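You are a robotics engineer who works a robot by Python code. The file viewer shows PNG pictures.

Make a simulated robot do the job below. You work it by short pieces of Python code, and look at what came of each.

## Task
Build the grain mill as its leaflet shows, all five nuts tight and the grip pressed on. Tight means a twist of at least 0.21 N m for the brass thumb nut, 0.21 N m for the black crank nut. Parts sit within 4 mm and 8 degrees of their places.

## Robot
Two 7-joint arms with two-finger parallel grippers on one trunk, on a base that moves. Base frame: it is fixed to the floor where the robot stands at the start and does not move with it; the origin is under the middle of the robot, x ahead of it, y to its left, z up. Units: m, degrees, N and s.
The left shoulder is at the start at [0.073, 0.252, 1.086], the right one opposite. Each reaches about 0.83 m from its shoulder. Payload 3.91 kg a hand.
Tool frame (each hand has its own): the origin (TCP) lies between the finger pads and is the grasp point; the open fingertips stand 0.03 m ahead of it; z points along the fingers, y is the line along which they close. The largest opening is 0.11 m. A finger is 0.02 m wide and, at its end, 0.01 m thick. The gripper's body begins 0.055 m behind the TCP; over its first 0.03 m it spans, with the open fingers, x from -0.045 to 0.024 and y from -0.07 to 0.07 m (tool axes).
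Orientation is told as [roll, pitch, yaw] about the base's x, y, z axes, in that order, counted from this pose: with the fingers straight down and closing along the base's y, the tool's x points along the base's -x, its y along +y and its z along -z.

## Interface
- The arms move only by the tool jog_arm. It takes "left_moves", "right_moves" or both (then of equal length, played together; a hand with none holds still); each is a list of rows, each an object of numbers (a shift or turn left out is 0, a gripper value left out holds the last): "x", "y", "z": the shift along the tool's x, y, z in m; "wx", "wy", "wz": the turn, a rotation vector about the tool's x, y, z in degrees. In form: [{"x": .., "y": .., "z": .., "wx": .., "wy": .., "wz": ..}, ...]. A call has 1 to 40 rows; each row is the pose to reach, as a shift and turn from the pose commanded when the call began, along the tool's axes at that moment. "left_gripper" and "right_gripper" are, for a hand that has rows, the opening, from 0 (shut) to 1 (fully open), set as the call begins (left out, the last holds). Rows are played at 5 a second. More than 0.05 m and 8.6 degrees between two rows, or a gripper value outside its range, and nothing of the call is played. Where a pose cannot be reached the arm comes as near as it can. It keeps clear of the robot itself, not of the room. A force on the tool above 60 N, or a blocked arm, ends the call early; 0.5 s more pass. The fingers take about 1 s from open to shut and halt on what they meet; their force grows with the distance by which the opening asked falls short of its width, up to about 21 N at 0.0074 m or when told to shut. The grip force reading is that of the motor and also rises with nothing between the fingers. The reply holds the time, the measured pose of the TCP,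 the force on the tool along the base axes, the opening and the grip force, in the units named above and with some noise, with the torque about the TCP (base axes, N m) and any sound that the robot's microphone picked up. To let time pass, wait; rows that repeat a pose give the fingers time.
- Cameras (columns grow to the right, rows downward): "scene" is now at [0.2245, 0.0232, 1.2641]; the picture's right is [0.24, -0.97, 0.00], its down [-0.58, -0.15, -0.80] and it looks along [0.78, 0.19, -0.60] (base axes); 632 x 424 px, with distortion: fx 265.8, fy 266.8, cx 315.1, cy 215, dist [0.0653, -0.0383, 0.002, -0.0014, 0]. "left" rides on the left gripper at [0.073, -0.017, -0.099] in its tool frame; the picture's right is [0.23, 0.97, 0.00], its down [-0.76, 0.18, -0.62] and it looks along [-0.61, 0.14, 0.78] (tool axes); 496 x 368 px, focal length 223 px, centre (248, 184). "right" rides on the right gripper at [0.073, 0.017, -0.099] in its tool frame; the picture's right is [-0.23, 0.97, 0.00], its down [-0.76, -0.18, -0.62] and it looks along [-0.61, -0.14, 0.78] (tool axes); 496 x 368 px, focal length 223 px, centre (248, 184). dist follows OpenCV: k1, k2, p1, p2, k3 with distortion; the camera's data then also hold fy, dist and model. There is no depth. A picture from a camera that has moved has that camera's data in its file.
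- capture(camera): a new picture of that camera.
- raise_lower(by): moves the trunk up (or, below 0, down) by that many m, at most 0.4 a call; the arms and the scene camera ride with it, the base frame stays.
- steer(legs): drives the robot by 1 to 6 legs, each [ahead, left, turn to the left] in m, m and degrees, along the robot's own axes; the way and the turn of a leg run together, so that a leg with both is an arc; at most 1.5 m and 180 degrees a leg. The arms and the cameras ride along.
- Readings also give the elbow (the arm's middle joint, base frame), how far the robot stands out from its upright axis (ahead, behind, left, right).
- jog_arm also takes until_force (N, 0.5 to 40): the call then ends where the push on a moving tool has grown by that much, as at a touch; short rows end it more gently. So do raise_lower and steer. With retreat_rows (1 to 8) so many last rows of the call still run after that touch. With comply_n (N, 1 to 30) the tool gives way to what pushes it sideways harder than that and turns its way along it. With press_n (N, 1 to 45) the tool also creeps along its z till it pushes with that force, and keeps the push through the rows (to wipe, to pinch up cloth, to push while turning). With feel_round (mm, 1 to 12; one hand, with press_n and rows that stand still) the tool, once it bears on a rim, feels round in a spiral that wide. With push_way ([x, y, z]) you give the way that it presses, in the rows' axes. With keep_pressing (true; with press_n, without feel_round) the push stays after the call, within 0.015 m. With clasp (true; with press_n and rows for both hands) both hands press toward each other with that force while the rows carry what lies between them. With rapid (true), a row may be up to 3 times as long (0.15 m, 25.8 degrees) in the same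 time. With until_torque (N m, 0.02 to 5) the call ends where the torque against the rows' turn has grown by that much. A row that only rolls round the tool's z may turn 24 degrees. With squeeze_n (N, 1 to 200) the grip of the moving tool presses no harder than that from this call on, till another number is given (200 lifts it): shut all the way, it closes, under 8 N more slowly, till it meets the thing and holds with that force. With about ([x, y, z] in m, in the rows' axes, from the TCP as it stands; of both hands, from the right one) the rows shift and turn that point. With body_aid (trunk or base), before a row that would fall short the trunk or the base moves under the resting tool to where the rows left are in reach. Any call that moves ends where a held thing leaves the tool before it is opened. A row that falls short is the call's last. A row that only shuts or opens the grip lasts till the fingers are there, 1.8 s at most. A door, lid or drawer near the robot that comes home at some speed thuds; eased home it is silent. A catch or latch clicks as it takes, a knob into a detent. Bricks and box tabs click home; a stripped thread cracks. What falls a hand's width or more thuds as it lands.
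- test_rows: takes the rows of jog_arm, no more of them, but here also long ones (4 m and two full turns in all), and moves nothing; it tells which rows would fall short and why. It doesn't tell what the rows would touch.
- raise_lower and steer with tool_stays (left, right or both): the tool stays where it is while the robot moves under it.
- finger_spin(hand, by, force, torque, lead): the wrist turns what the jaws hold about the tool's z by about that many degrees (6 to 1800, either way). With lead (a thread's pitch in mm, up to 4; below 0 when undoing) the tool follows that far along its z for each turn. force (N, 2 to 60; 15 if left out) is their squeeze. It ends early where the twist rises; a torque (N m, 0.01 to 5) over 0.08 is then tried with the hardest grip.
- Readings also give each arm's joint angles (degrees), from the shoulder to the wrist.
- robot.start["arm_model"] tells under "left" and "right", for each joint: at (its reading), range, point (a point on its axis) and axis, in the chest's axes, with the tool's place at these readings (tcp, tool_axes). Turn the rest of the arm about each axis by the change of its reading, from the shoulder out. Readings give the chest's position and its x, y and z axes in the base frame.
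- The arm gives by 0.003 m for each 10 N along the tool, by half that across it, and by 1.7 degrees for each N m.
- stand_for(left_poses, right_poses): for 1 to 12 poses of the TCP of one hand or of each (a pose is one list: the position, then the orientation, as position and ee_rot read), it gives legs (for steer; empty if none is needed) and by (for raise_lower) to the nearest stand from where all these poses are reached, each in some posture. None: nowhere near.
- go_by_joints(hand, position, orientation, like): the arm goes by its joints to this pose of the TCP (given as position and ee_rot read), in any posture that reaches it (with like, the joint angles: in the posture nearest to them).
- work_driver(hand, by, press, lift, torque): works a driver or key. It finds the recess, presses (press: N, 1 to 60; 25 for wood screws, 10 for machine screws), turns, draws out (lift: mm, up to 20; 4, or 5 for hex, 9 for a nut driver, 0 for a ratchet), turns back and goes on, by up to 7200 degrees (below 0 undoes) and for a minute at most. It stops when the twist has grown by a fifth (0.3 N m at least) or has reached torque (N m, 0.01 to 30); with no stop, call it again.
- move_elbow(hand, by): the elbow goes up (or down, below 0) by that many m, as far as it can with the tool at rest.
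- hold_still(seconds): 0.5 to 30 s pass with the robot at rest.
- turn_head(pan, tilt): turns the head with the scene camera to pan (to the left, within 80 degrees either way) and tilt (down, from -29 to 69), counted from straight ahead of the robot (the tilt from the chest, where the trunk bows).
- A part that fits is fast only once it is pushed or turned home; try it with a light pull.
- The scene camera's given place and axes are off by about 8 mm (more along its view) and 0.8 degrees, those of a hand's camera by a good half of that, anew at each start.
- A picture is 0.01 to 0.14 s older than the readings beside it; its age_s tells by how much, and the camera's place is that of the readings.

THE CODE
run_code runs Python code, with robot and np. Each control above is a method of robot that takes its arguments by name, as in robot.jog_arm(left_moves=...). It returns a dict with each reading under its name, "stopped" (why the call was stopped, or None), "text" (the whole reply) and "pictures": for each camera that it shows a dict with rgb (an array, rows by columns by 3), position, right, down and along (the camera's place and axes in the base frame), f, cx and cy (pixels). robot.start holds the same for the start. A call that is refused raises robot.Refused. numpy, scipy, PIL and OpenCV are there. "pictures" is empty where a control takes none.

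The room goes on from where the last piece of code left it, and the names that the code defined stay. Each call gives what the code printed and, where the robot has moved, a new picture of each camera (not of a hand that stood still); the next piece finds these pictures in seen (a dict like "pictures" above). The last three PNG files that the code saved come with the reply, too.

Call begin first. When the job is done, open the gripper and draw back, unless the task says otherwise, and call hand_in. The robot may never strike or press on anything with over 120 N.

Request:
begin()

```text
The code runs in /workdir/runs/start0.
t: 0.0
left_position: [0.3825, 0.201, 1.1075]
left_ee_rot: [0.0, 0.1, 0.0]
left_contact_force: [-0.2, 0.1, -0.1]
left_moment: [-0.01, 0.03, -0.02]
left_gripper_width: 0.1098
left_gripper_force: 0.1
left_joint angles: [137.4, 46.0, -68.6, 118.7, 118.1, -112.3, 80.6]
left_elbow: [0.3095, 0.4727, 1.1695]
right_position: [0.3478, -0.5061, 1.1074]
right_ee_rot: [-0.1, -0.1, -0.1]
right_contact_force: [-1.2, -0.1, 0.2]
right_moment: [-0.02, 0.03, -0.02]
right_gripper_width: 0.11
right_gripper_force: 0.2
right_joint angles: [50.8, 122.0, -7.9, 106.9, 123.0, -94.2, 10.3]
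right_elbow: [0.0389, -0.5368, 1.2584]
trunk travel left (down, up): [-0.35, 0.164]
robot x, y, heading: [0.0018, 0.0037, -0.1]
stands out: [0.429, 0.306, 0.545, 0.608]
chest position: [0.0566, 0.0004, 1.0953]
chest axes: [[0.8595, 0.0, -0.5112], [0.0, 1.0, 0.0], [0.5112, 0.0, 0.8595]]
head pan, tilt: [14.1, 36.8]
at 0 s; pictures: scene, right, left
```

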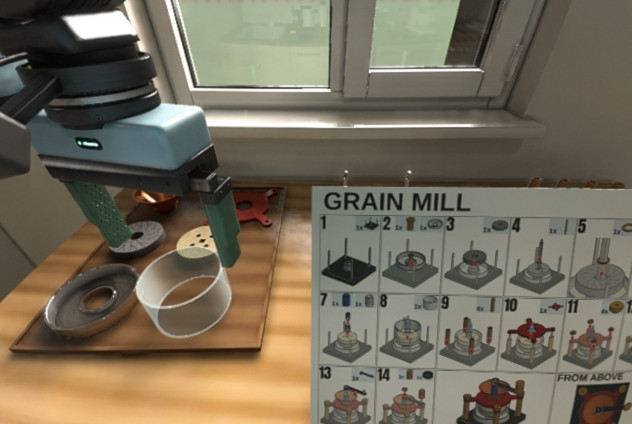

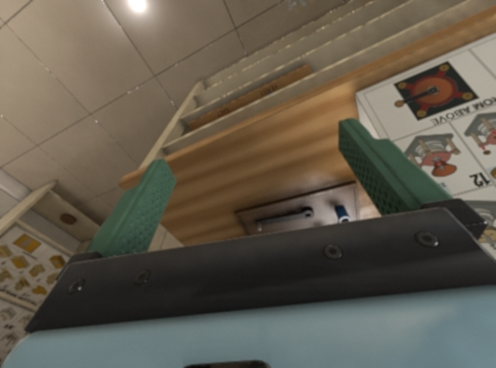

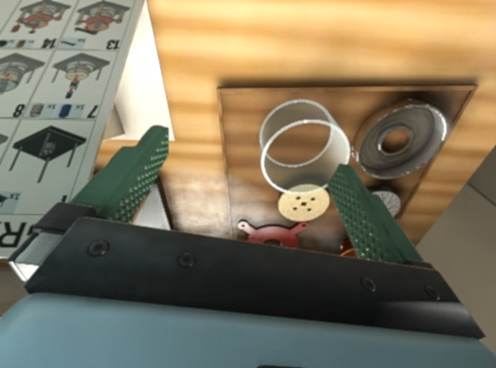

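```python
import json, cv2
from PIL import Image
print({k:(v if k not in('pictures',) else None) for k,v in robot.start.items() if k!='text'})
for k,p in robot.start['pictures'].items():
    print(k,{a:(b if a!='rgb' else b.shape) for a,b in p.items()})
def save(rgb,name,s=2,box=None):
    im=Image.fromarray(np.asarray(rgb).astype(np.uint8))
    if box: im=im.crop(box)
    im=im.resize((int(im.width*s),int(im.height*s)),Image.LANCZOS)
    im.save(name)
r=robot.turn_head(pan=-12,tilt=45)
print(r['text'])
p=r['pictures'].get('scene') or robot.capture(camera='scene')['pictures']['scene']
save(p['rgb'],'a.png',2.5)
```

```text
{'stopped': None, 't': 0.0, 'left_position': [0.3825, 0.201, 1.1075], 'left_ee_rot': [0.0, 0.1, 0.0], 'left_contact_force': [-0.2, 0.1, -0.1], 'left_moment': [-0.01, 0.03, -0.02], 'left_gripper_width': 0.1098, 'left_gripper_force': 0.1, 'left_joint angles': [137.4, 46.0, -68.6, 118.7, 118.1, -112.3, 80.6], 'left_elbow': [0.3095, 0.4727, 1.1695], 'right_position': [0.3478, -0.5061, 1.1074], 'right_ee_rot': [-0.1, -0.1, -0.1], 'right_contact_force': [-1.2, -0.1, 0.2], 'right_moment': [-0.02, 0.03, -0.02], 'right_gripper_width': 0.11, 'right_gripper_force': 0.2, 'right_joint angles': [50.8, 122.0, -7.9, 106.9, 123.0, -94.2, 10.3], 'right_elbow': [0.0389, -0.5368, 1.2584], 'trunk travel left (down, up)': [-0.35, 0.164], 'robot x, y, heading': [0.0018, 0.0037, -0.1], 'stands out': [0.429, 0.306, 0.545, 0.608], 'chest position': [0.0566, 0.0004, 1.0953], 'chest axes': [[0.8595, 0.0, -0.5112], [0.0, 1.0, 0.0], [0.5112, 0.0, 0.8595]], 'head pan, tilt': [14.1, 36.8], 'pictures': None, 'arm_model': {'left': {'at': [137.42, 46.05, -68.62, 118.69, 118.08, -112.27, 80.59], 'range': [[-66.0, 170.0], [-23.0, 147.0], [-147.0, 147.0], [2.0, 144.0], [-164.0, 164.0], [-115.0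, 115.0], [-172.0, 172.0]], 'point': [[0.02, 0.182, 0.0], [0.02, 0.252, 0.0], [0.0669, 0.3239, 0.051], [0.1819, 0.4722, 0.1923], [0.1907, 0.3921, 0.2561], [0.1775, 0.2015, 0.3405], [0.2056, 0.2014, 0.2932]], 'axis': [[0.0, -1.0, 0.0], [-0.7363, 0.0, 0.6767], [-0.4697, -0.7199, -0.511], [0.8632, -0.253, -0.4369], [0.063, 0.9126, -0.404], [-0.8482, -0.1643, -0.5035], [-0.5106, 0.0007, 0.8598]], 'slides': [False, False, False, False, False, False, False], 'tcp': [0.2745, 0.2014, 0.1771], 'tool_axes': [[-0.8598, -0.0008, -0.5106], [-0.0003, 1.0, -0.001], [0.5106, -0.0007, -0.8598]]}, 'right': {'at': [50.78, 122.02, -7.88, 106.89, 122.96, -94.25, 10.3], 'range': [[-66.0, 170.0], [-23.0, 147.0], [-147.0, 147.0], [2.0, 144.0], [-164.0, 164.0], [-115.0, 115.0], [-172.0, 172.0]], 'point': [[0.02, -0.182, 0.0], [0.02, -0.252, 0.0], [-0.021, -0.3366, 0.0335], [-0.0952, -0.5363, 0.1324], [-0.0216, -0.5439, 0.2038], [0.1465, -0.507, 0.3221], [0.1747, -0.5071, 0.2749]], 'axis': [[0.0, -1.0, 0.0], [-0.6323, 0.0, -0.7747], [-0.4108, -0.8478, 0.3353], [-0.564, 0.5252, 0.6372], [0.8048, 0.1768, 0.5666], [0.1517, -0.9842, 0.0917], [0.5126, -0.001, -0.8586]], 'slides': [False, False, False, False, False, False, False], 'tcp': [0.2439, -0.5072, 0.159], 'tool_axes': [[-0.8586, 0.0015, -0.5126], [0.0018, 1.0, 0.0], [0.5126, -0.001, -0.8586]]}}}
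scene {'position': array([0.2245, 0.0232, 1.2641]), 'right': array([ 0.2431, -0.97  ,  0.    ]), 'down': array([-0.5804, -0.1454, -0.8012]), 'along': array([ 0.7772,  0.1947, -0.5984]), 'f': 265.8, 'cx': 315.1, 'cy': 215.0, 'fy': 266.8, 'dist': array([ 0.0653, -0.0383,  0.002 , -0.0014,  0.    ]), 'model': 'radial', 'age_s': 0.05, 'rgb': (424, 632, 3)}
right {'position': array([ 0.2754, -0.4897,  1.2073]), 'right': array([ 0.2301,  0.9732, -0.    ]), 'down': array([ 0.759 , -0.1795,  0.6259]), 'along': array([ 0.6091, -0.144 , -0.7799]), 'f': 222.9, 'cx': 248.0, 'cy': 184.0, 'age_s': 0.023, 'rgb': (368, 496, 3)}
left {'position': array([0.3079, 0.1839, 1.2075]), 'right': array([-0.2275,  0.9738,  0.    ]), 'down': array([0.7624, 0.178 , 0.6222]), 'along': array([ 0.6059,  0.1415, -0.7829]), 'f': 222.9, 'cx': 248.0, 'cy': 184.0, 'age_s': 0.023, 'rgb': (368, 496, 3)}
t: 1.3
left_position: [0.3825, 0.2009, 1.1075]
left_ee_rot: [0.0, 0.1, 0.0]
left_contact_force: [0.4, -0.5, 0.0]
left_moment: [0.01, 0.0, 0.0]
left_gripper_width: 0.1098
left_gripper_force: 0.1
left_joint angles: [137.4, 46.0, -68.6, 118.7, 118.1, -112.3, 80.6]
left_elbow: [0.3095, 0.4727, 1.1695]
right_position: [0.3478, -0.5061, 1.1074]
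right_ee_rot: [-0.1, -0.1, -0.1]
right_contact_force: [0.1, 0.2, 0.8]
right_moment: [0.01, 0.01, 0.0]
right_gripper_width: 0.11
right_gripper_force: 0.0
right_joint angles: [50.8, 122.0, -7.9, 106.9, 123.0, -94.3, 10.3]
right_elbow: [0.0389, -0.5368, 1.2584]
trunk travel left (down, up): [-0.35, 0.164]
robot x, y, heading: [0.0018, 0.0037, -0.1]
stands out: [0.429, 0.306, 0.545, 0.608]
chest position: [0.0566, 0.0004, 1.0953]
chest axes: [[0.8595, 0.0, -0.5112], [0.0, 1.0, 0.0], [0.5112, 0.0, 0.8595]]
head pan, tilt: [-11.9, 44.9]
at 1 s; pictures: scene, a.png
```

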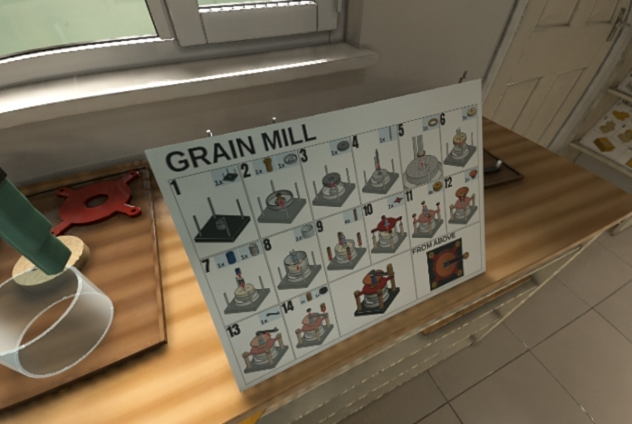

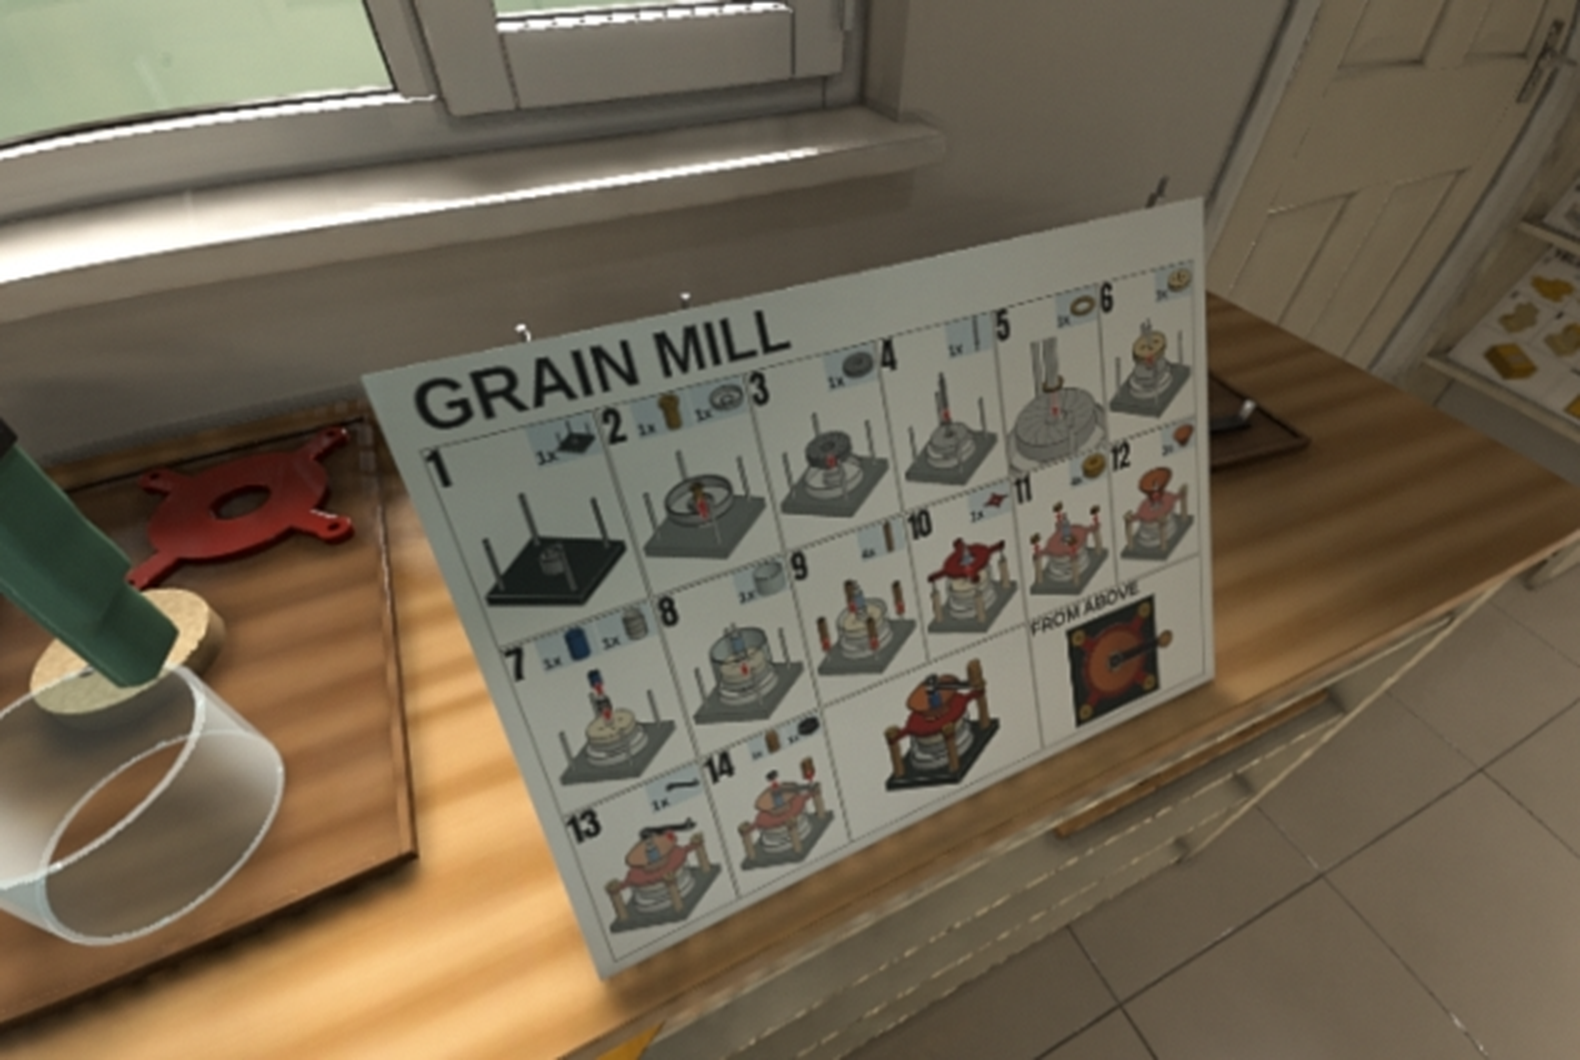

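```python
from scipy.spatial.transform import Rotation as Rot
import time
R0=np.diag([-1.,1.,-1.])
def rpy2R(rpy): return Rot.from_euler('xyz',rpy,degrees=True).as_matrix()@R0
def R2rpy(R): return Rot.from_matrix(R@R0.T).as_euler('xyz',degrees=True)
def camR(p): return np.stack([p['right'],p['down'],p['along']],1)
def Kd(p):
    K=np.array([[p['f'],0,p['cx']],[0,p.get('fy',p['f']),p['cy']],[0,0,1.]])
    return K,np.array(p.get('dist',np.zeros(5)),float)
def ray(p,u,v):
    K,d=Kd(p)
    x=cv2.undistortPoints(np.array([[[u,v]]],float),K,d)[0,0]
    w=camR(p)@np.array([x[0],x[1],1]); return np.array(p['position']),w/np.linalg.norm(w)
def onz(p,u,v,z):
    o,w=ray(p,u,v); return o+w*(z-o[2])/w[2]
def proj(p,X):
    X=np.atleast_2d(np.array(X,float)); K,d=Kd(p)
    c=(X-np.array(p['position']))@camR(p)
    uv=cv2.projectPoints(c,np.zeros(3),np.zeros(3),K,d)[0][:,0]
    return uv if len(uv)>1 else uv[0]
def tri(obs):
    A=np.zeros((3,3));b=np.zeros(3)
    for p,u,v in obs:
        o,w=ray(p,u,v);M=np.eye(3)-np.outer(w,w);A+=M;b+=M@o
    X=np.linalg.solve(A,b)
    return X,[np.round(proj(p,X)-[u,v],1) for p,u,v in obs]
np.set_printoptions(precision=4,suppress=True,linewidth=150)
P={}
P['s0']=robot.start['pictures']['scene'];P['l0']=robot.start['pictures']['left'];P['r0']=robot.start['pictures']['right'];P['s1']=p
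print(tri([(P['s0'],262,349),(P['l0'],218,87)]))
print(tri([(P['s0'],10,351),(P['l0'],476,85)]))
r=robot.raise_lower(by=0.16); print(r['text'])
r=robot.turn_head(pan=0,tilt=45)
P['s2']=robot.capture(camera='scene')['pictures']['scene']
save(P['s2']['rgb'],'a.png',2.5)
```

```text
(array([0.4172, 0.1598, 0.8313]), [array([-0.2,  0.3]), array([-0.2,  0.3])])
(array([0.322 , 0.585 , 0.8045]), [array([-1.1,  0.2]), array([-1.2,  0.3])])
t: 3.8
left_position: [0.3856, 0.2018, 1.266]
left_ee_rot: [-0.2, 0.5, 0.0]
left_contact_force: [-0.6, -0.5, 0.5]
left_moment: [-0.02, 0.0, -0.03]
left_gripper_width: 0.1098
left_gripper_force: 0.0
left_joint angles: [108.4, 41.5, -67.8, 106.7, 107.9, -115.1, 70.9]
left_elbow: [0.2676, 0.4536, 1.3196]
right_position: [0.3486, -0.5078, 1.2658]
right_ee_rot: [-0.2, 0.1, -0.1]
right_contact_force: [0.8, -0.1, 0.3]
right_moment: [-0.02, -0.02, -0.01]
right_gripper_width: 0.11
right_gripper_force: 0.1
right_joint angles: [4.9, 117.6, 12.5, 96.7, 118.5, -95.0, 11.9]
right_elbow: [0.0435, -0.5459, 1.4176]
trunk travel left (down, up): [-0.51, 0.004]
robot x, y, heading: [0.0019, 0.0037, -0.1]
stands out: [0.434, 0.28, 0.526, 0.616]
chest position: [-0.012, -0.0003, 1.2609]
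chest axes: [[0.9904, 0.0001, -0.1382], [0.0, 1.0, 0.0001], [0.1382, -0.0001, 0.9904]]
head pan, tilt: [-11.9, 44.9]
at 5 s; pictures: scene, right, left, a.png
```

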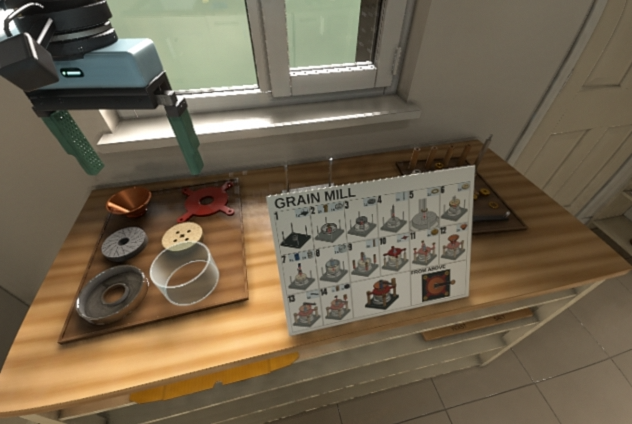

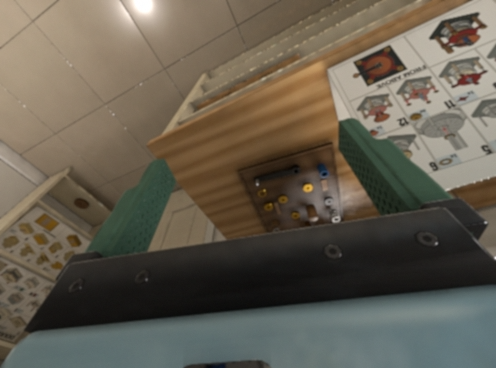

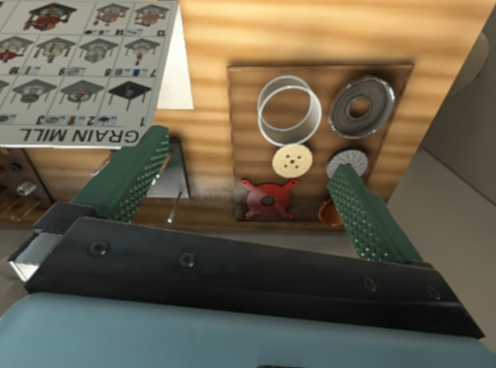

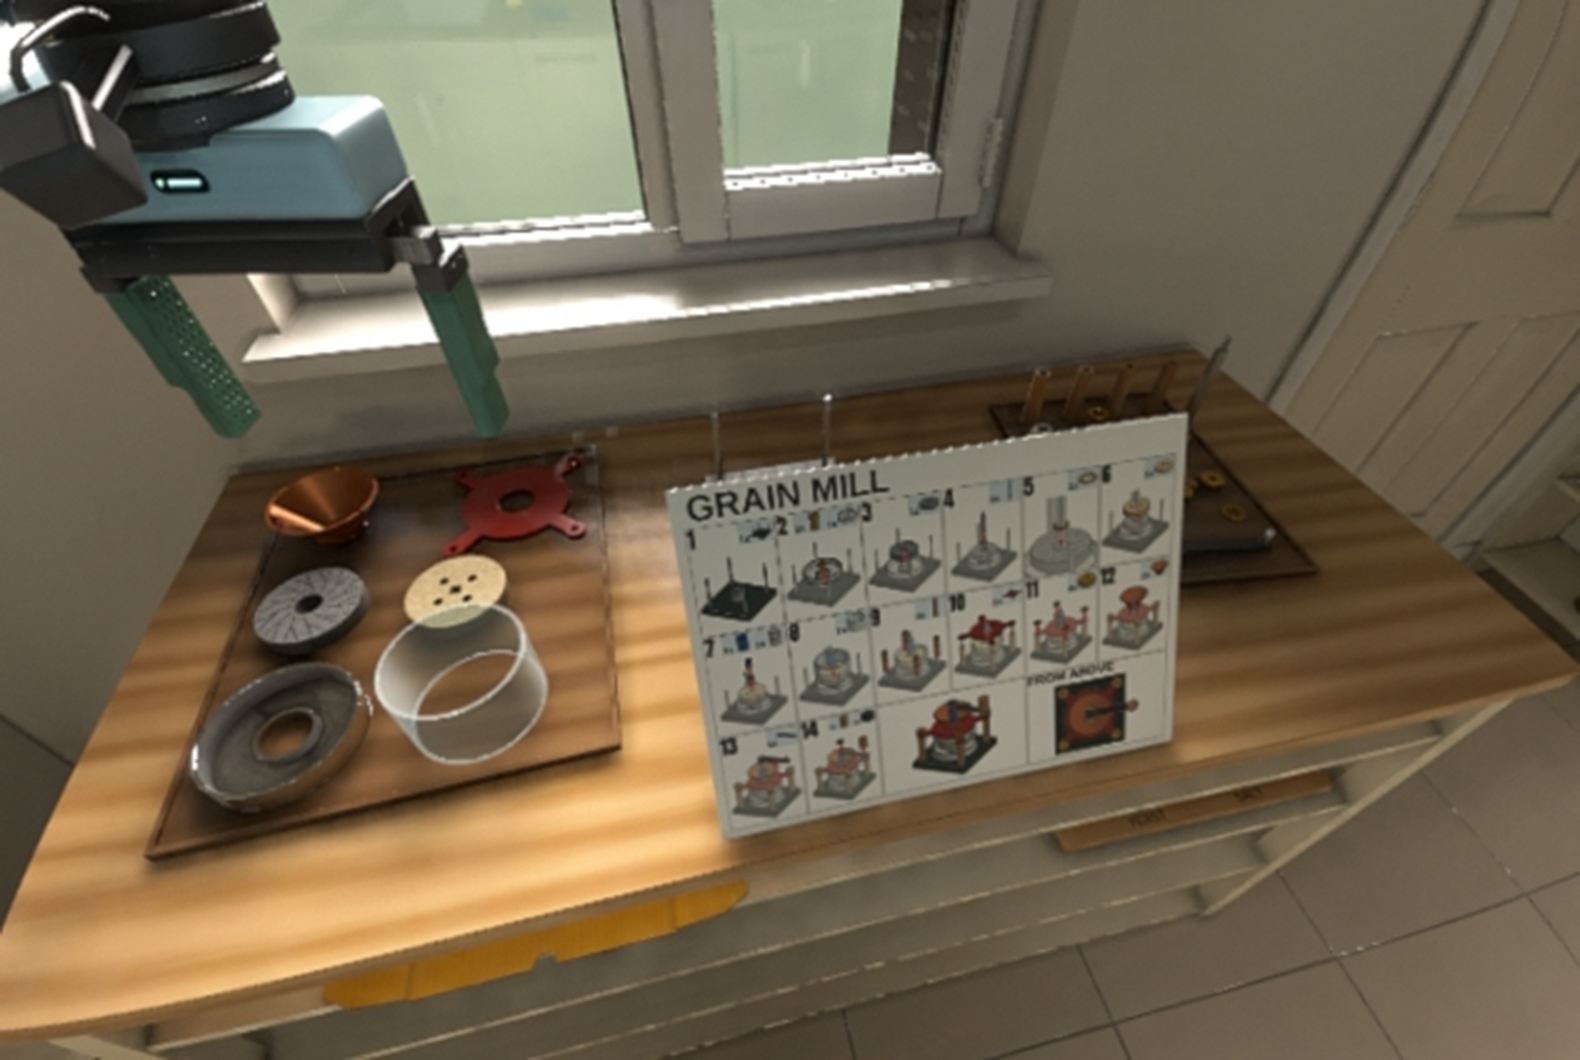

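```python
P['l1']=seen['left'];P['r1']=seen['right']
s=2.5
print('TL',tri([(P['s0'],312,187),(P['s1'],364/s,376/s),(P['s2'],667/s,491/s)]))
print('TR',tri([(P['s1'],1203/s,198/s),(P['s2'],1188/s,413/s)]))
print('BL',tri([(P['s1'],601/s,978/s),(P['s2'],726/s,838/s),(P['l1'],181,0)][:2]))
print('BR',tri([(P['s1'],1214/s,680/s),(P['s2'],1171/s,741/s),(P['r1'],328,68),(P['r0'],356,92)]))
print('tray FR',tri([(P['s0'],262,349),(P['l0'],218,87),(P['s1'],416/s,857/s),(P['s2'],620/s,750/s),(P['l1'],227,66)]))
print('tray FL',tri([(P['s0'],10,351),(P['l0'],476,85),(P['s2'],147/s,857/s),(P['l1'],413,64)]))
print('rod1',tri([(P['s0'],346,172),(P['s1'],521/s,330/s),(P['s2'],714/s,412/s)]))
print('rod2',tri([(P['s0'],409,172),(P['s1'],685/s,298/s),(P['s2'],828/s,397/s)]))
for n,(u,v) in dict(cfl=(0,1030),cfm=(740,868),cfr=(1575,675),cbr=(1195,348),cbl=(232,477),rtr=(1315,573),rtb=(990,405),tb=(597,447)).items():
    print(n,onz(P['s2'],u/s,v/s,0.82))
```

```text
TL (array([0.4712, 0.0895, 1.1138]), [array([-0.8, -1.3]), array([ 2.2, -0.6]), array([-0.4,  1. ])])
TR (array([ 0.5642, -0.327 ,  1.1181]), [array([-0.6, -0.5]), array([0.4, 0.4])])
BL (array([0.3143, 0.049 , 0.8882]), [array([-0.2, -0.1]), array([0.1, 0.1])])
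BR (array([ 0.4118, -0.3547,  0.8594]), [array([ 0.1, -0.5]), array([0.4, 1.5]), array([0.3, 1.3]), array([ 0.3, -0.1])])
tray FR (array([0.4149, 0.1613, 0.8361]), [array([-2. , -0.1]), array([ 0.7, -0.1]), array([ 2. , -2.1]), array([-0.2,  0.6]), array([-0.9, -0.2])])
tray FL (array([0.3198, 0.5435, 0.8404]), [array([ 1.1, -3.3]), array([-3.8, -1.2]), array([-3.1,  1.1]), array([-0.2, -0.8])])
rod1 (array([0.7699, 0.0889, 0.9794]), [array([-0.7, -0.1]), array([ 1. , -0.6]), array([-0.2,  0.4])])
rod2 (array([ 0.8026, -0.049 ,  0.9795]), [array([-0.9,  0. ]), array([ 0.7, -0.6]), array([-0. ,  0.3])])
cfl [0.1926 0.5997 0.82  ]
cfm [0.316  0.0414 0.82  ]
cfr [ 0.5145 -0.8498  0.82  ]
cbr [ 1.201  -0.7293  0.82  ]
cbl [0.8412 0.7787 0.82  ]
rtr [ 0.6609 -0.6435  0.82  ]
rtb [ 1.0249 -0.3285  0.82  ]
tb [0.9129 0.2881 0.82  ]
at 5 s; pictures: none, as the robot has not moved
```

```python
ST={}
def upd(r):
    ST.update({k:v for k,v in r.items() if k not in('pictures','text')}); return r
upd(r)
def pose(h): return np.array(ST[h+'_position'],float),rpy2R(ST[h+'_ee_rot'])
def brief(r,h=None):
    for hh in ([h] if h else ['left','right']):
        print(hh,'p',r[hh+'_position'],'rot',r[hh+'_ee_rot'],'F',r[hh+'_contact_force'],'M',r[hh+'_moment'],'w',r[hh+'_gripper_width'],'gf',r[hh+'_gripper_force'],'elb',r[hh+'_elbow'],'q',r[hh+'_joint angles'])
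    if r.get('stopped'): print('STOPPED:',r['stopped'])
    extra=[l for l in r['text'].split('\n') if not l.startswith(('t:','left_','right_','trunk travel','robot x','stands out','chest ','head pan'))]
    if extra: print('  '+' | '.join(extra))
def mkrows(p0,Ra,wps,step=0.04,astep=7.5):
    rows=[];pp,Rp=p0,Ra
    for (p1,R1) in wps:
        p1=np.array(p1,float)
        rv=Rot.from_matrix(Rp.T@R1).as_rotvec()
        n=max(1,int(np.ceil(max(np.linalg.norm(p1-pp)/step,np.degrees(np.linalg.norm(rv))/astep)-1e-9)))
        for i in range(1,n+1):
            t=i/n; pi=pp+(p1-pp)*t; Ri=Rp@Rot.from_rotvec(rv*t).as_matrix()
            d=Ra.T@(pi-p0); w=np.degrees(Rot.from_matrix(Ra.T@Ri).as_rotvec())
            rows.append(dict(x=float(d[0]),y=float(d[1]),z=float(d[2]),wx=float(w[0]),wy=float(w[1]),wz=float(w[2])))
        pp,Rp=p1,R1
    return rows
def test(h,wps):
    p0,Ra=pose(h)
    rows=mkrows(p0,Ra,wps,step=0.08,astep=15)
    r=robot.test_rows(**{h+'_moves':rows}); return r
def move(h,p=None,R=None,wps=None,grip=None,step=0.04,astep=7.5,hold=0,quiet=False,**kw):
    p0,Ra=pose(h)
    if wps is None: wps=[(p0 if p is None else p, Ra if R is None else R)]
    rows=mkrows(p0,Ra,wps,step,astep); rows+= [rows[-1]]*hold
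    assert len(rows)<=40,len(rows)
    a={h+'_moves':rows}
    if grip is not None: a[h+'_gripper']=grip
    r=upd(robot.jog_arm(**a,**kw))
    if not quiet or r.get('stopped'): brief(r,h)
    return r
r=upd(robot.hold_still(seconds=0.5)); print(r.keys())
t=test('left',[([0.30,0.10,1.25],rpy2R([0,-30,13])),([0.33,-0.02,1.08],rpy2R([0,-35,13]))])
print(t)
print(rpy2R([0,-35,13]))
```

```text
dict_keys(['stopped', 'text', 't', 'left_position', 'left_ee_rot', 'left_contact_force', 'left_mean force', 'left_moment', 'left_gripper_width', 'left_gripper_force', 'left_joint angles', 'left_elbow', 'right_position', 'right_ee_rot', 'right_contact_force', 'right_mean force', 'right_moment', 'right_gripper_width', 'right_gripper_force', 'right_joint angles', 'right_elbow', 'trunk travel left (down, up)', 'robot x, y, heading', 'stands out', 'chest position', 'chest axes', 'head pan, tilt', 'pictures'])
{'stopped': None, 'text': 'every row is in reach', 'every row is in reach': '', 'pictures': {}}
[[-0.7982 -0.225   0.5589]
 [-0.1843  0.9744  0.129 ]
 [-0.5736 -0.     -0.8192]]
at 5 s; pictures: scene
```

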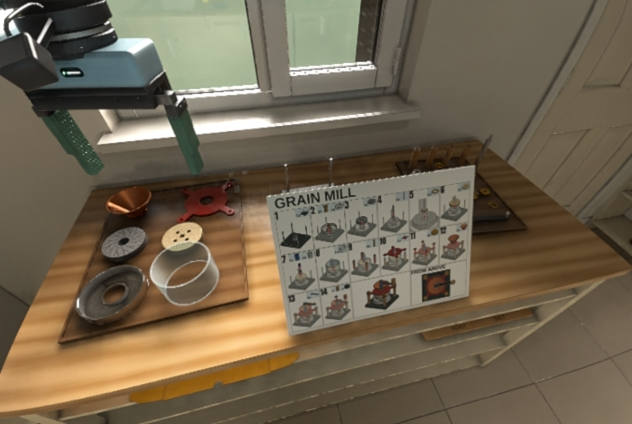

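```python
TL=np.array([0.4712,0.0895,1.1138]);TR=np.array([0.5642,-0.327,1.118]);BR=np.array([0.4118,-0.3547,0.8594])
eu=(TR-TL);eu[2]=0;eu/=np.linalg.norm(eu);ev=BR-TR;ev-=eu*(ev@eu);ev/=np.linalg.norm(ev);en=np.cross(ev,eu)
print(eu,ev,en)
CAM={'left':np.array([0.073,-0.017,-0.099]),'right':np.array([0.073,0.017,-0.099])}
def leafpose(h,u,v,d=0.195,pitch=-37):
    L=TL+eu*u+ev*v; R=rpy2R([0,pitch,12.6]); c=L+en*d
    return c-R@CAM[h],R
def rectify(p,u0,u1,v0,v1,res=0.00025,off=0):
    us=np.arange(u0,u1,res);vs=np.arange(v0,v1,res)
    U,V=np.meshgrid(us,vs);X=TL+U[...,None]*eu+V[...,None]*ev+off*en
    uv=proj(p,X.reshape(-1,3)).reshape(len(vs),len(us),2).astype(np.float32)
    return cv2.remap(np.asarray(p['rgb']).astype(np.uint8),uv[...,0],uv[...,1],cv2.INTER_CUBIC)
def cap(c): return robot.capture(camera=c)['pictures'][c]
pp,R=leafpose('left',0.09,0.10); print(pp)
print(test('left',[(pp+[-0.02,0.05,0.1],R),(pp,R)])['text'])
r=move('left',wps=[(pp+[-0.02,0.05,0.1],R),(pp,R)],hold=2)
P['L1']=cap('left')
save(np.asarray(P['L1']['rgb'])[::-1,::-1],'a.png',3)
```

```text
[ 0.2179 -0.976   0.    ] [-0.5012 -0.1119 -0.8581] [-0.8374 -0.187   0.5136]
[ 0.3887 -0.0037  1.093 ]
every row is in reach
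left p [0.3876, -0.0054, 1.0949] rot [0.2, -37.1, 12.6] F [-0.1, 0.4, 0.0] M [-0.02, 0.03, -0.03] w 0.1098 gf 0.1 elb [0.3338, 0.2622, 1.315] q [109.6, 7.0, -101.5, 116.0, 64.4, -95.7, 122.2]
  left joints allow a turn about the tool's z of: [300.0, -60.0]
at 8 s; pictures: scene, left, a.png
```

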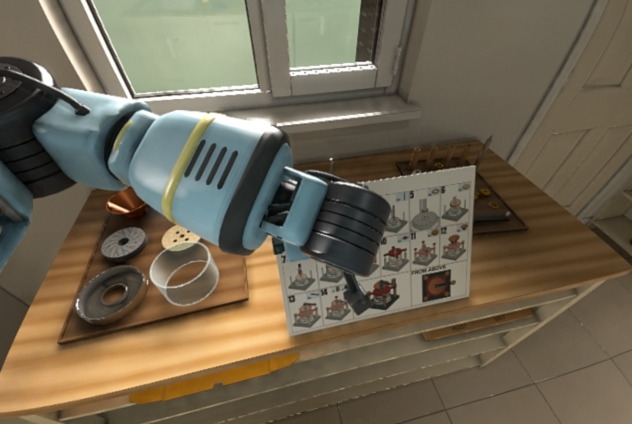

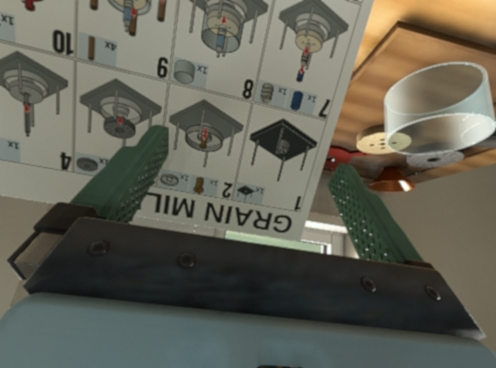

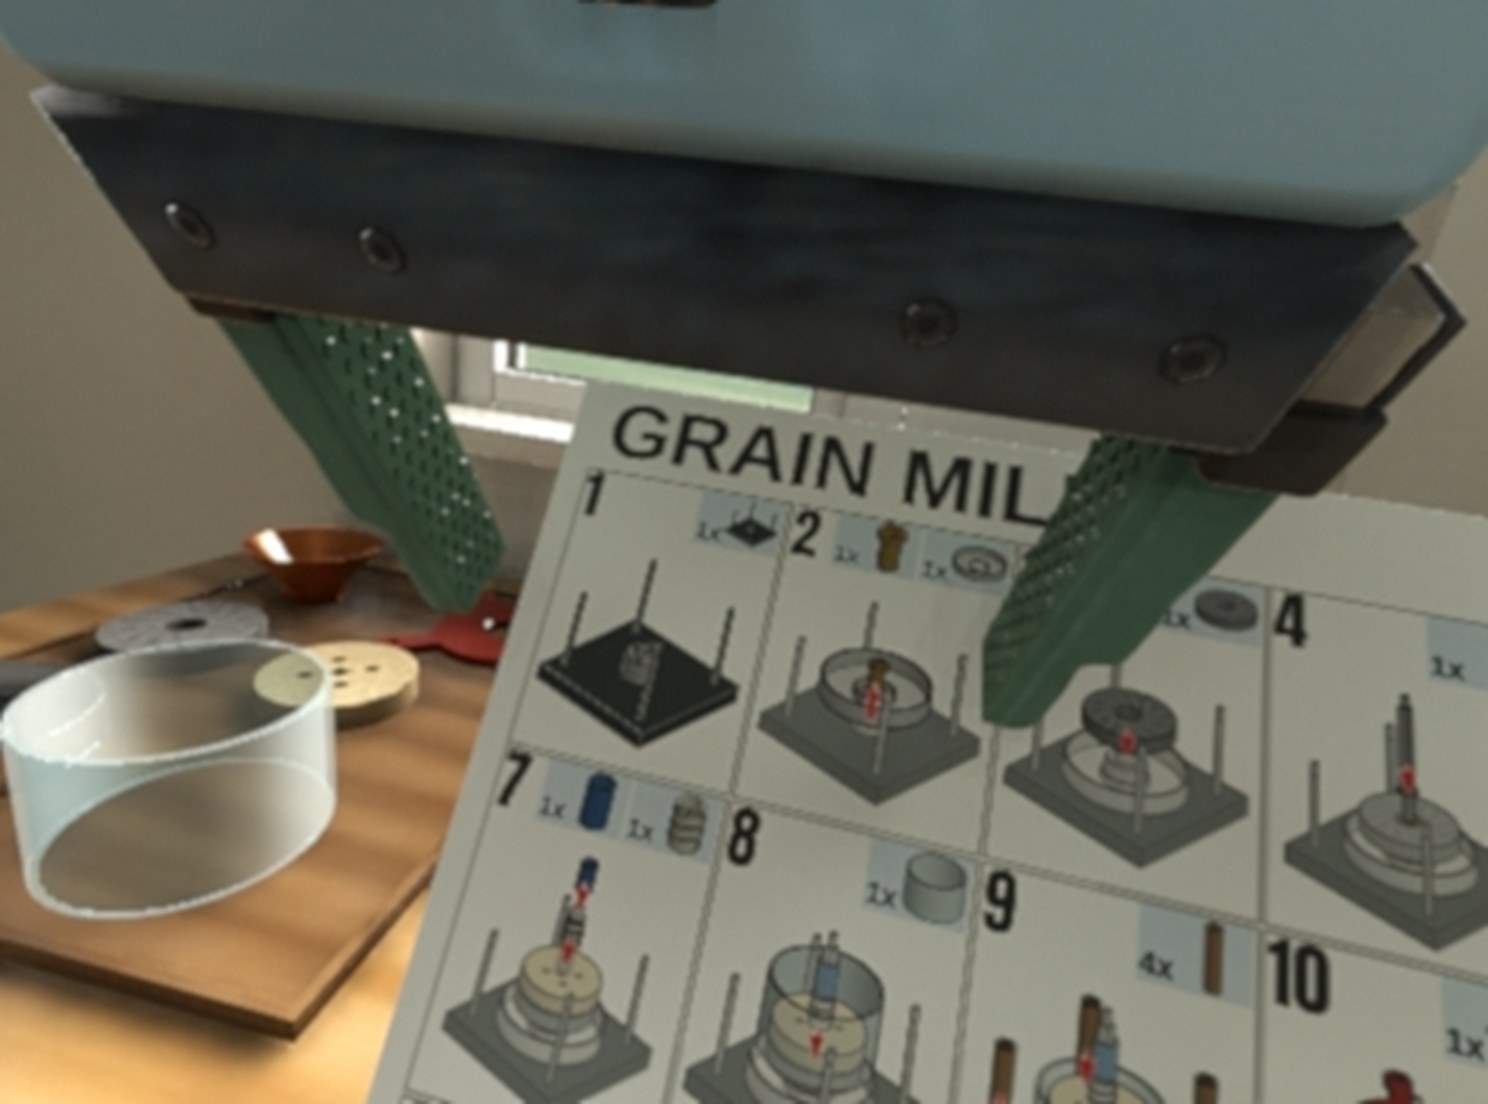

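```python
print(proj(P['L1'],TL), tri([(P['s0'],312,187),(P['s1'],364/s,376/s),(P['s2'],667/s,491/s),(P['L1'],298.5,239.5)]))
def capn(c,n=3):
    ps=[cap(c) for i in range(n)]
    q=dict(ps[-1]);q['rgb']=np.mean([np.asarray(x['rgb'],float) for x in ps],0);return q
outs=[]
for i,(u,v) in enumerate([(0.10,0.085),(0.20,0.085),(0.31,0.085)]):
    pp,R=leafpose('left',u,v,d=0.18)
    t=test('left',[(pp,R)])['text']; print(t)
    if 'every row' not in t: break
    r=move('left',pp,R,hold=2)
    P['LA%d'%i]=capn('left')
    outs.append(rectify(P['LA%d'%i],u-0.10,u+0.11,0.03,0.21,res=0.0002))
for i,o in enumerate(outs): save(o,'o%d.png'%i,1)
```

```text
[297.1804 235.5425] (array([0.4662, 0.0879, 1.1173]), [array([-0.6, -1.7]), array([ 1.2, -1.3]), array([-0.2,  1.3]), array([ 0. , -0.6])])
every row is in reach
left p [0.4107, -0.0085, 1.0979] rot [0.2, -37.1, 12.5] F [1.0, 0.2, -0.8] M [-0.01, 0.02, 0.0] w 0.1098 gf 0.1 elb [0.3343, 0.2622, 1.3208] q [109.9, 7.2, -102.1, 111.6, 64.2, -93.1, 118.2]
  left joints allow a turn about the tool's z of: [300.0, -70.0]
every row is in reach
left p [0.4329, -0.1068, 1.0981] rot [-0.2, -36.9, 12.6] F [0.6, 0.1, 1.0] M [0.01, 0.04, -0.01] w 0.1098 gf 0.1 elb [0.3279, 0.1726, 1.304] q [107.7, -8.8, -100.3, 89.6, 65.2, -91.5, 112.1]
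  left joints allow a turn about the tool's z of: [240.0, -80.0]
left hand would fall short: row 1, 2 (row 1: the arm would meet the robot's body; short by 0.007 m and 0.0 degrees; no clear posture reaches the last pose from here; it does with the base -0.071 m ahead and -0.071 to the left; it does with the tool turned by [-23.0, -5.0, -18.0] degrees about the base axes; with body_aid the robot looks for a place from which the rows are in reach)
at 10 s; pictures: scene, left, o0.png, o1.png
```

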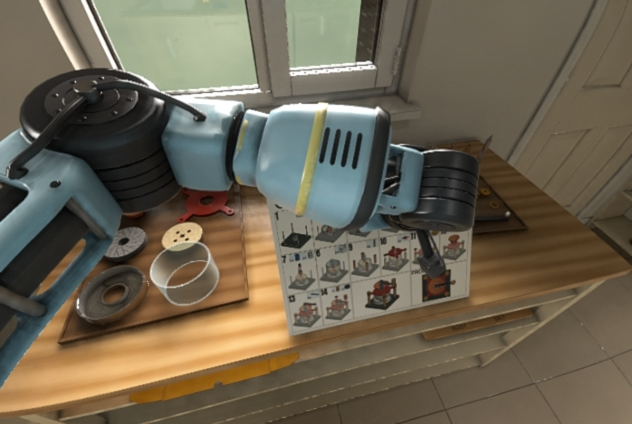

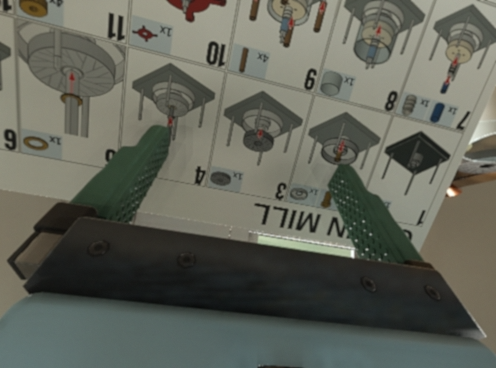

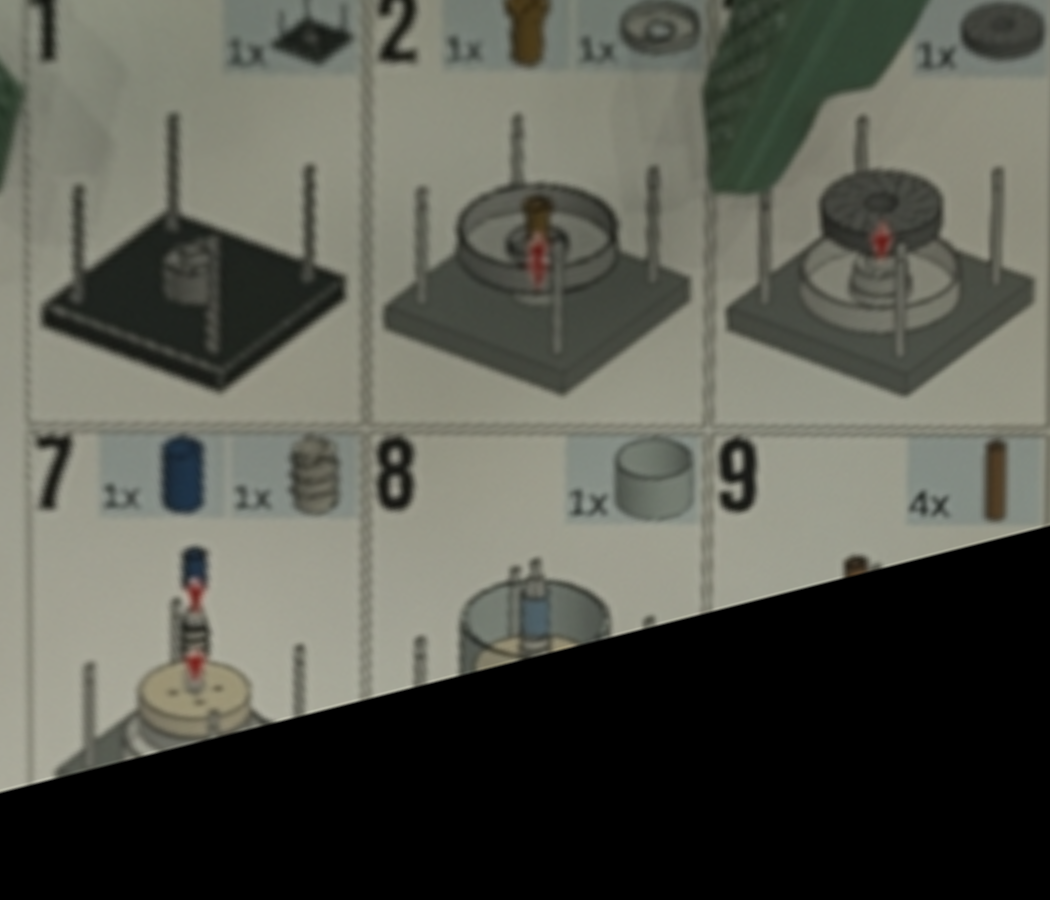

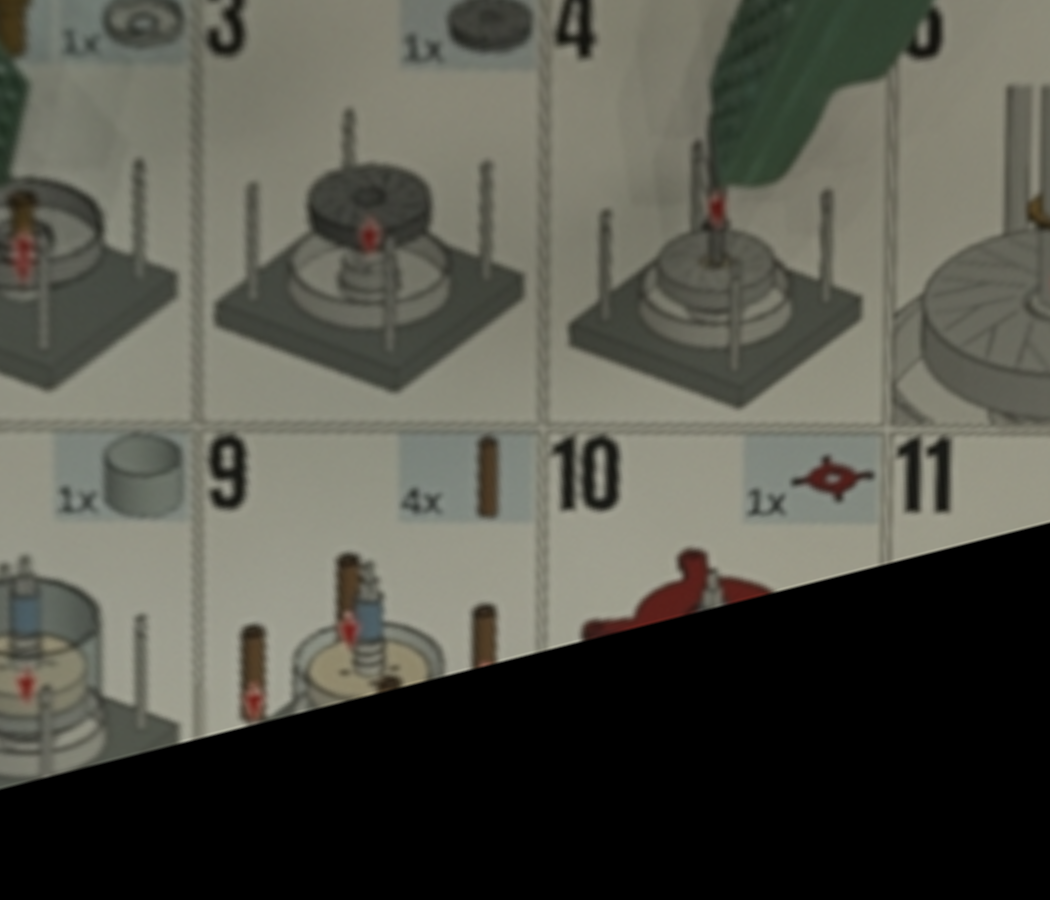

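```python
outs=[]
for i,(u,v) in enumerate([(0.19,0.17),(0.10,0.17),(0.10,0.245),(0.19,0.245)]):
    pp,R=leafpose('left',u,v,d=0.185)
    t=test('left',[(pp,R)])['text']; print(pp,t)
    if 'every row' not in t: continue
    r=move('left',pp,R,hold=2)
    P['LB%d'%i]=capn('left')
    outs.append(rectify(P['LB%d'%i],u-0.10,u+0.13,v-0.065,v+0.065,res=0.00018))
for i,o in enumerate(outs[:2]): save(o,'o%d.png'%i,1)
if len(outs)>2: save(np.vstack([o[:720,:1270] for o in outs[2:]]),'o2.png',1)
```

```text
[ 0.3838 -0.1072  1.0278] every row is in reach
left p [0.3837, -0.1066, 1.028] rot [-0.4, -37.0, 12.6] F [-0.1, -0.1, -0.4] M [-0.02, 0.04, 0.03] w 0.1098 gf 0.1 elb [0.3264, 0.159, 1.2703] q [101.7, -11.2, -106.3, 96.0, 60.1, -92.0, 123.2]
  left joints allow a turn about the tool's z of: [100.0, -70.0]
[ 0.3642 -0.0194  1.0278] every row is in reach
left p [0.3646, -0.0197, 1.0272] rot [0.3, -37.0, 12.7] F [0.1, 0.3, -0.8] M [0.01, 0.01, -0.01] w 0.1098 gf 0.1 elb [0.3395, 0.2299, 1.285] q [104.2, 1.4, -108.9, 115.2, 58.6, -93.9, 130.1]
  left joints allow a turn about the tool's z of: [200.0, -60.0]
[ 0.3266 -0.0278  0.9635] every row is in reach
left p [0.3275, -0.0271, 0.9644] rot [0.3, -37.0, 12.7] F [-0.9, 0.0, -0.9] M [-0.01, 0.01, 0.01] w 0.1098 gf 0.0 elb [0.3358, 0.2014, 1.2377] q [97.3, -4.0, -115.4, 114.8, 52.5, -94.8, 138.3]
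  left joints allow a turn about the tool's z of: [110.0, -60.0]
[ 0.3462 -0.1156  0.9635] every row is in reach
left p [0.3443, -0.1156, 0.9631] rot [-0.3, -36.9, 12.6] F [-1.4, 0.5, -0.4] M [-0.05, -0.05, -0.01] w 0.1098 gf 0.1 elb [0.3186, 0.1372, 1.2257] q [94.5, -15.7, -112.1, 95.7, 54.8, -92.5, 130.5]
  left joints allow a turn about the tool's z of: [30.0, -80.0]
at 15 s; pictures: scene, left, o0.png, o1.png, o2.png
```

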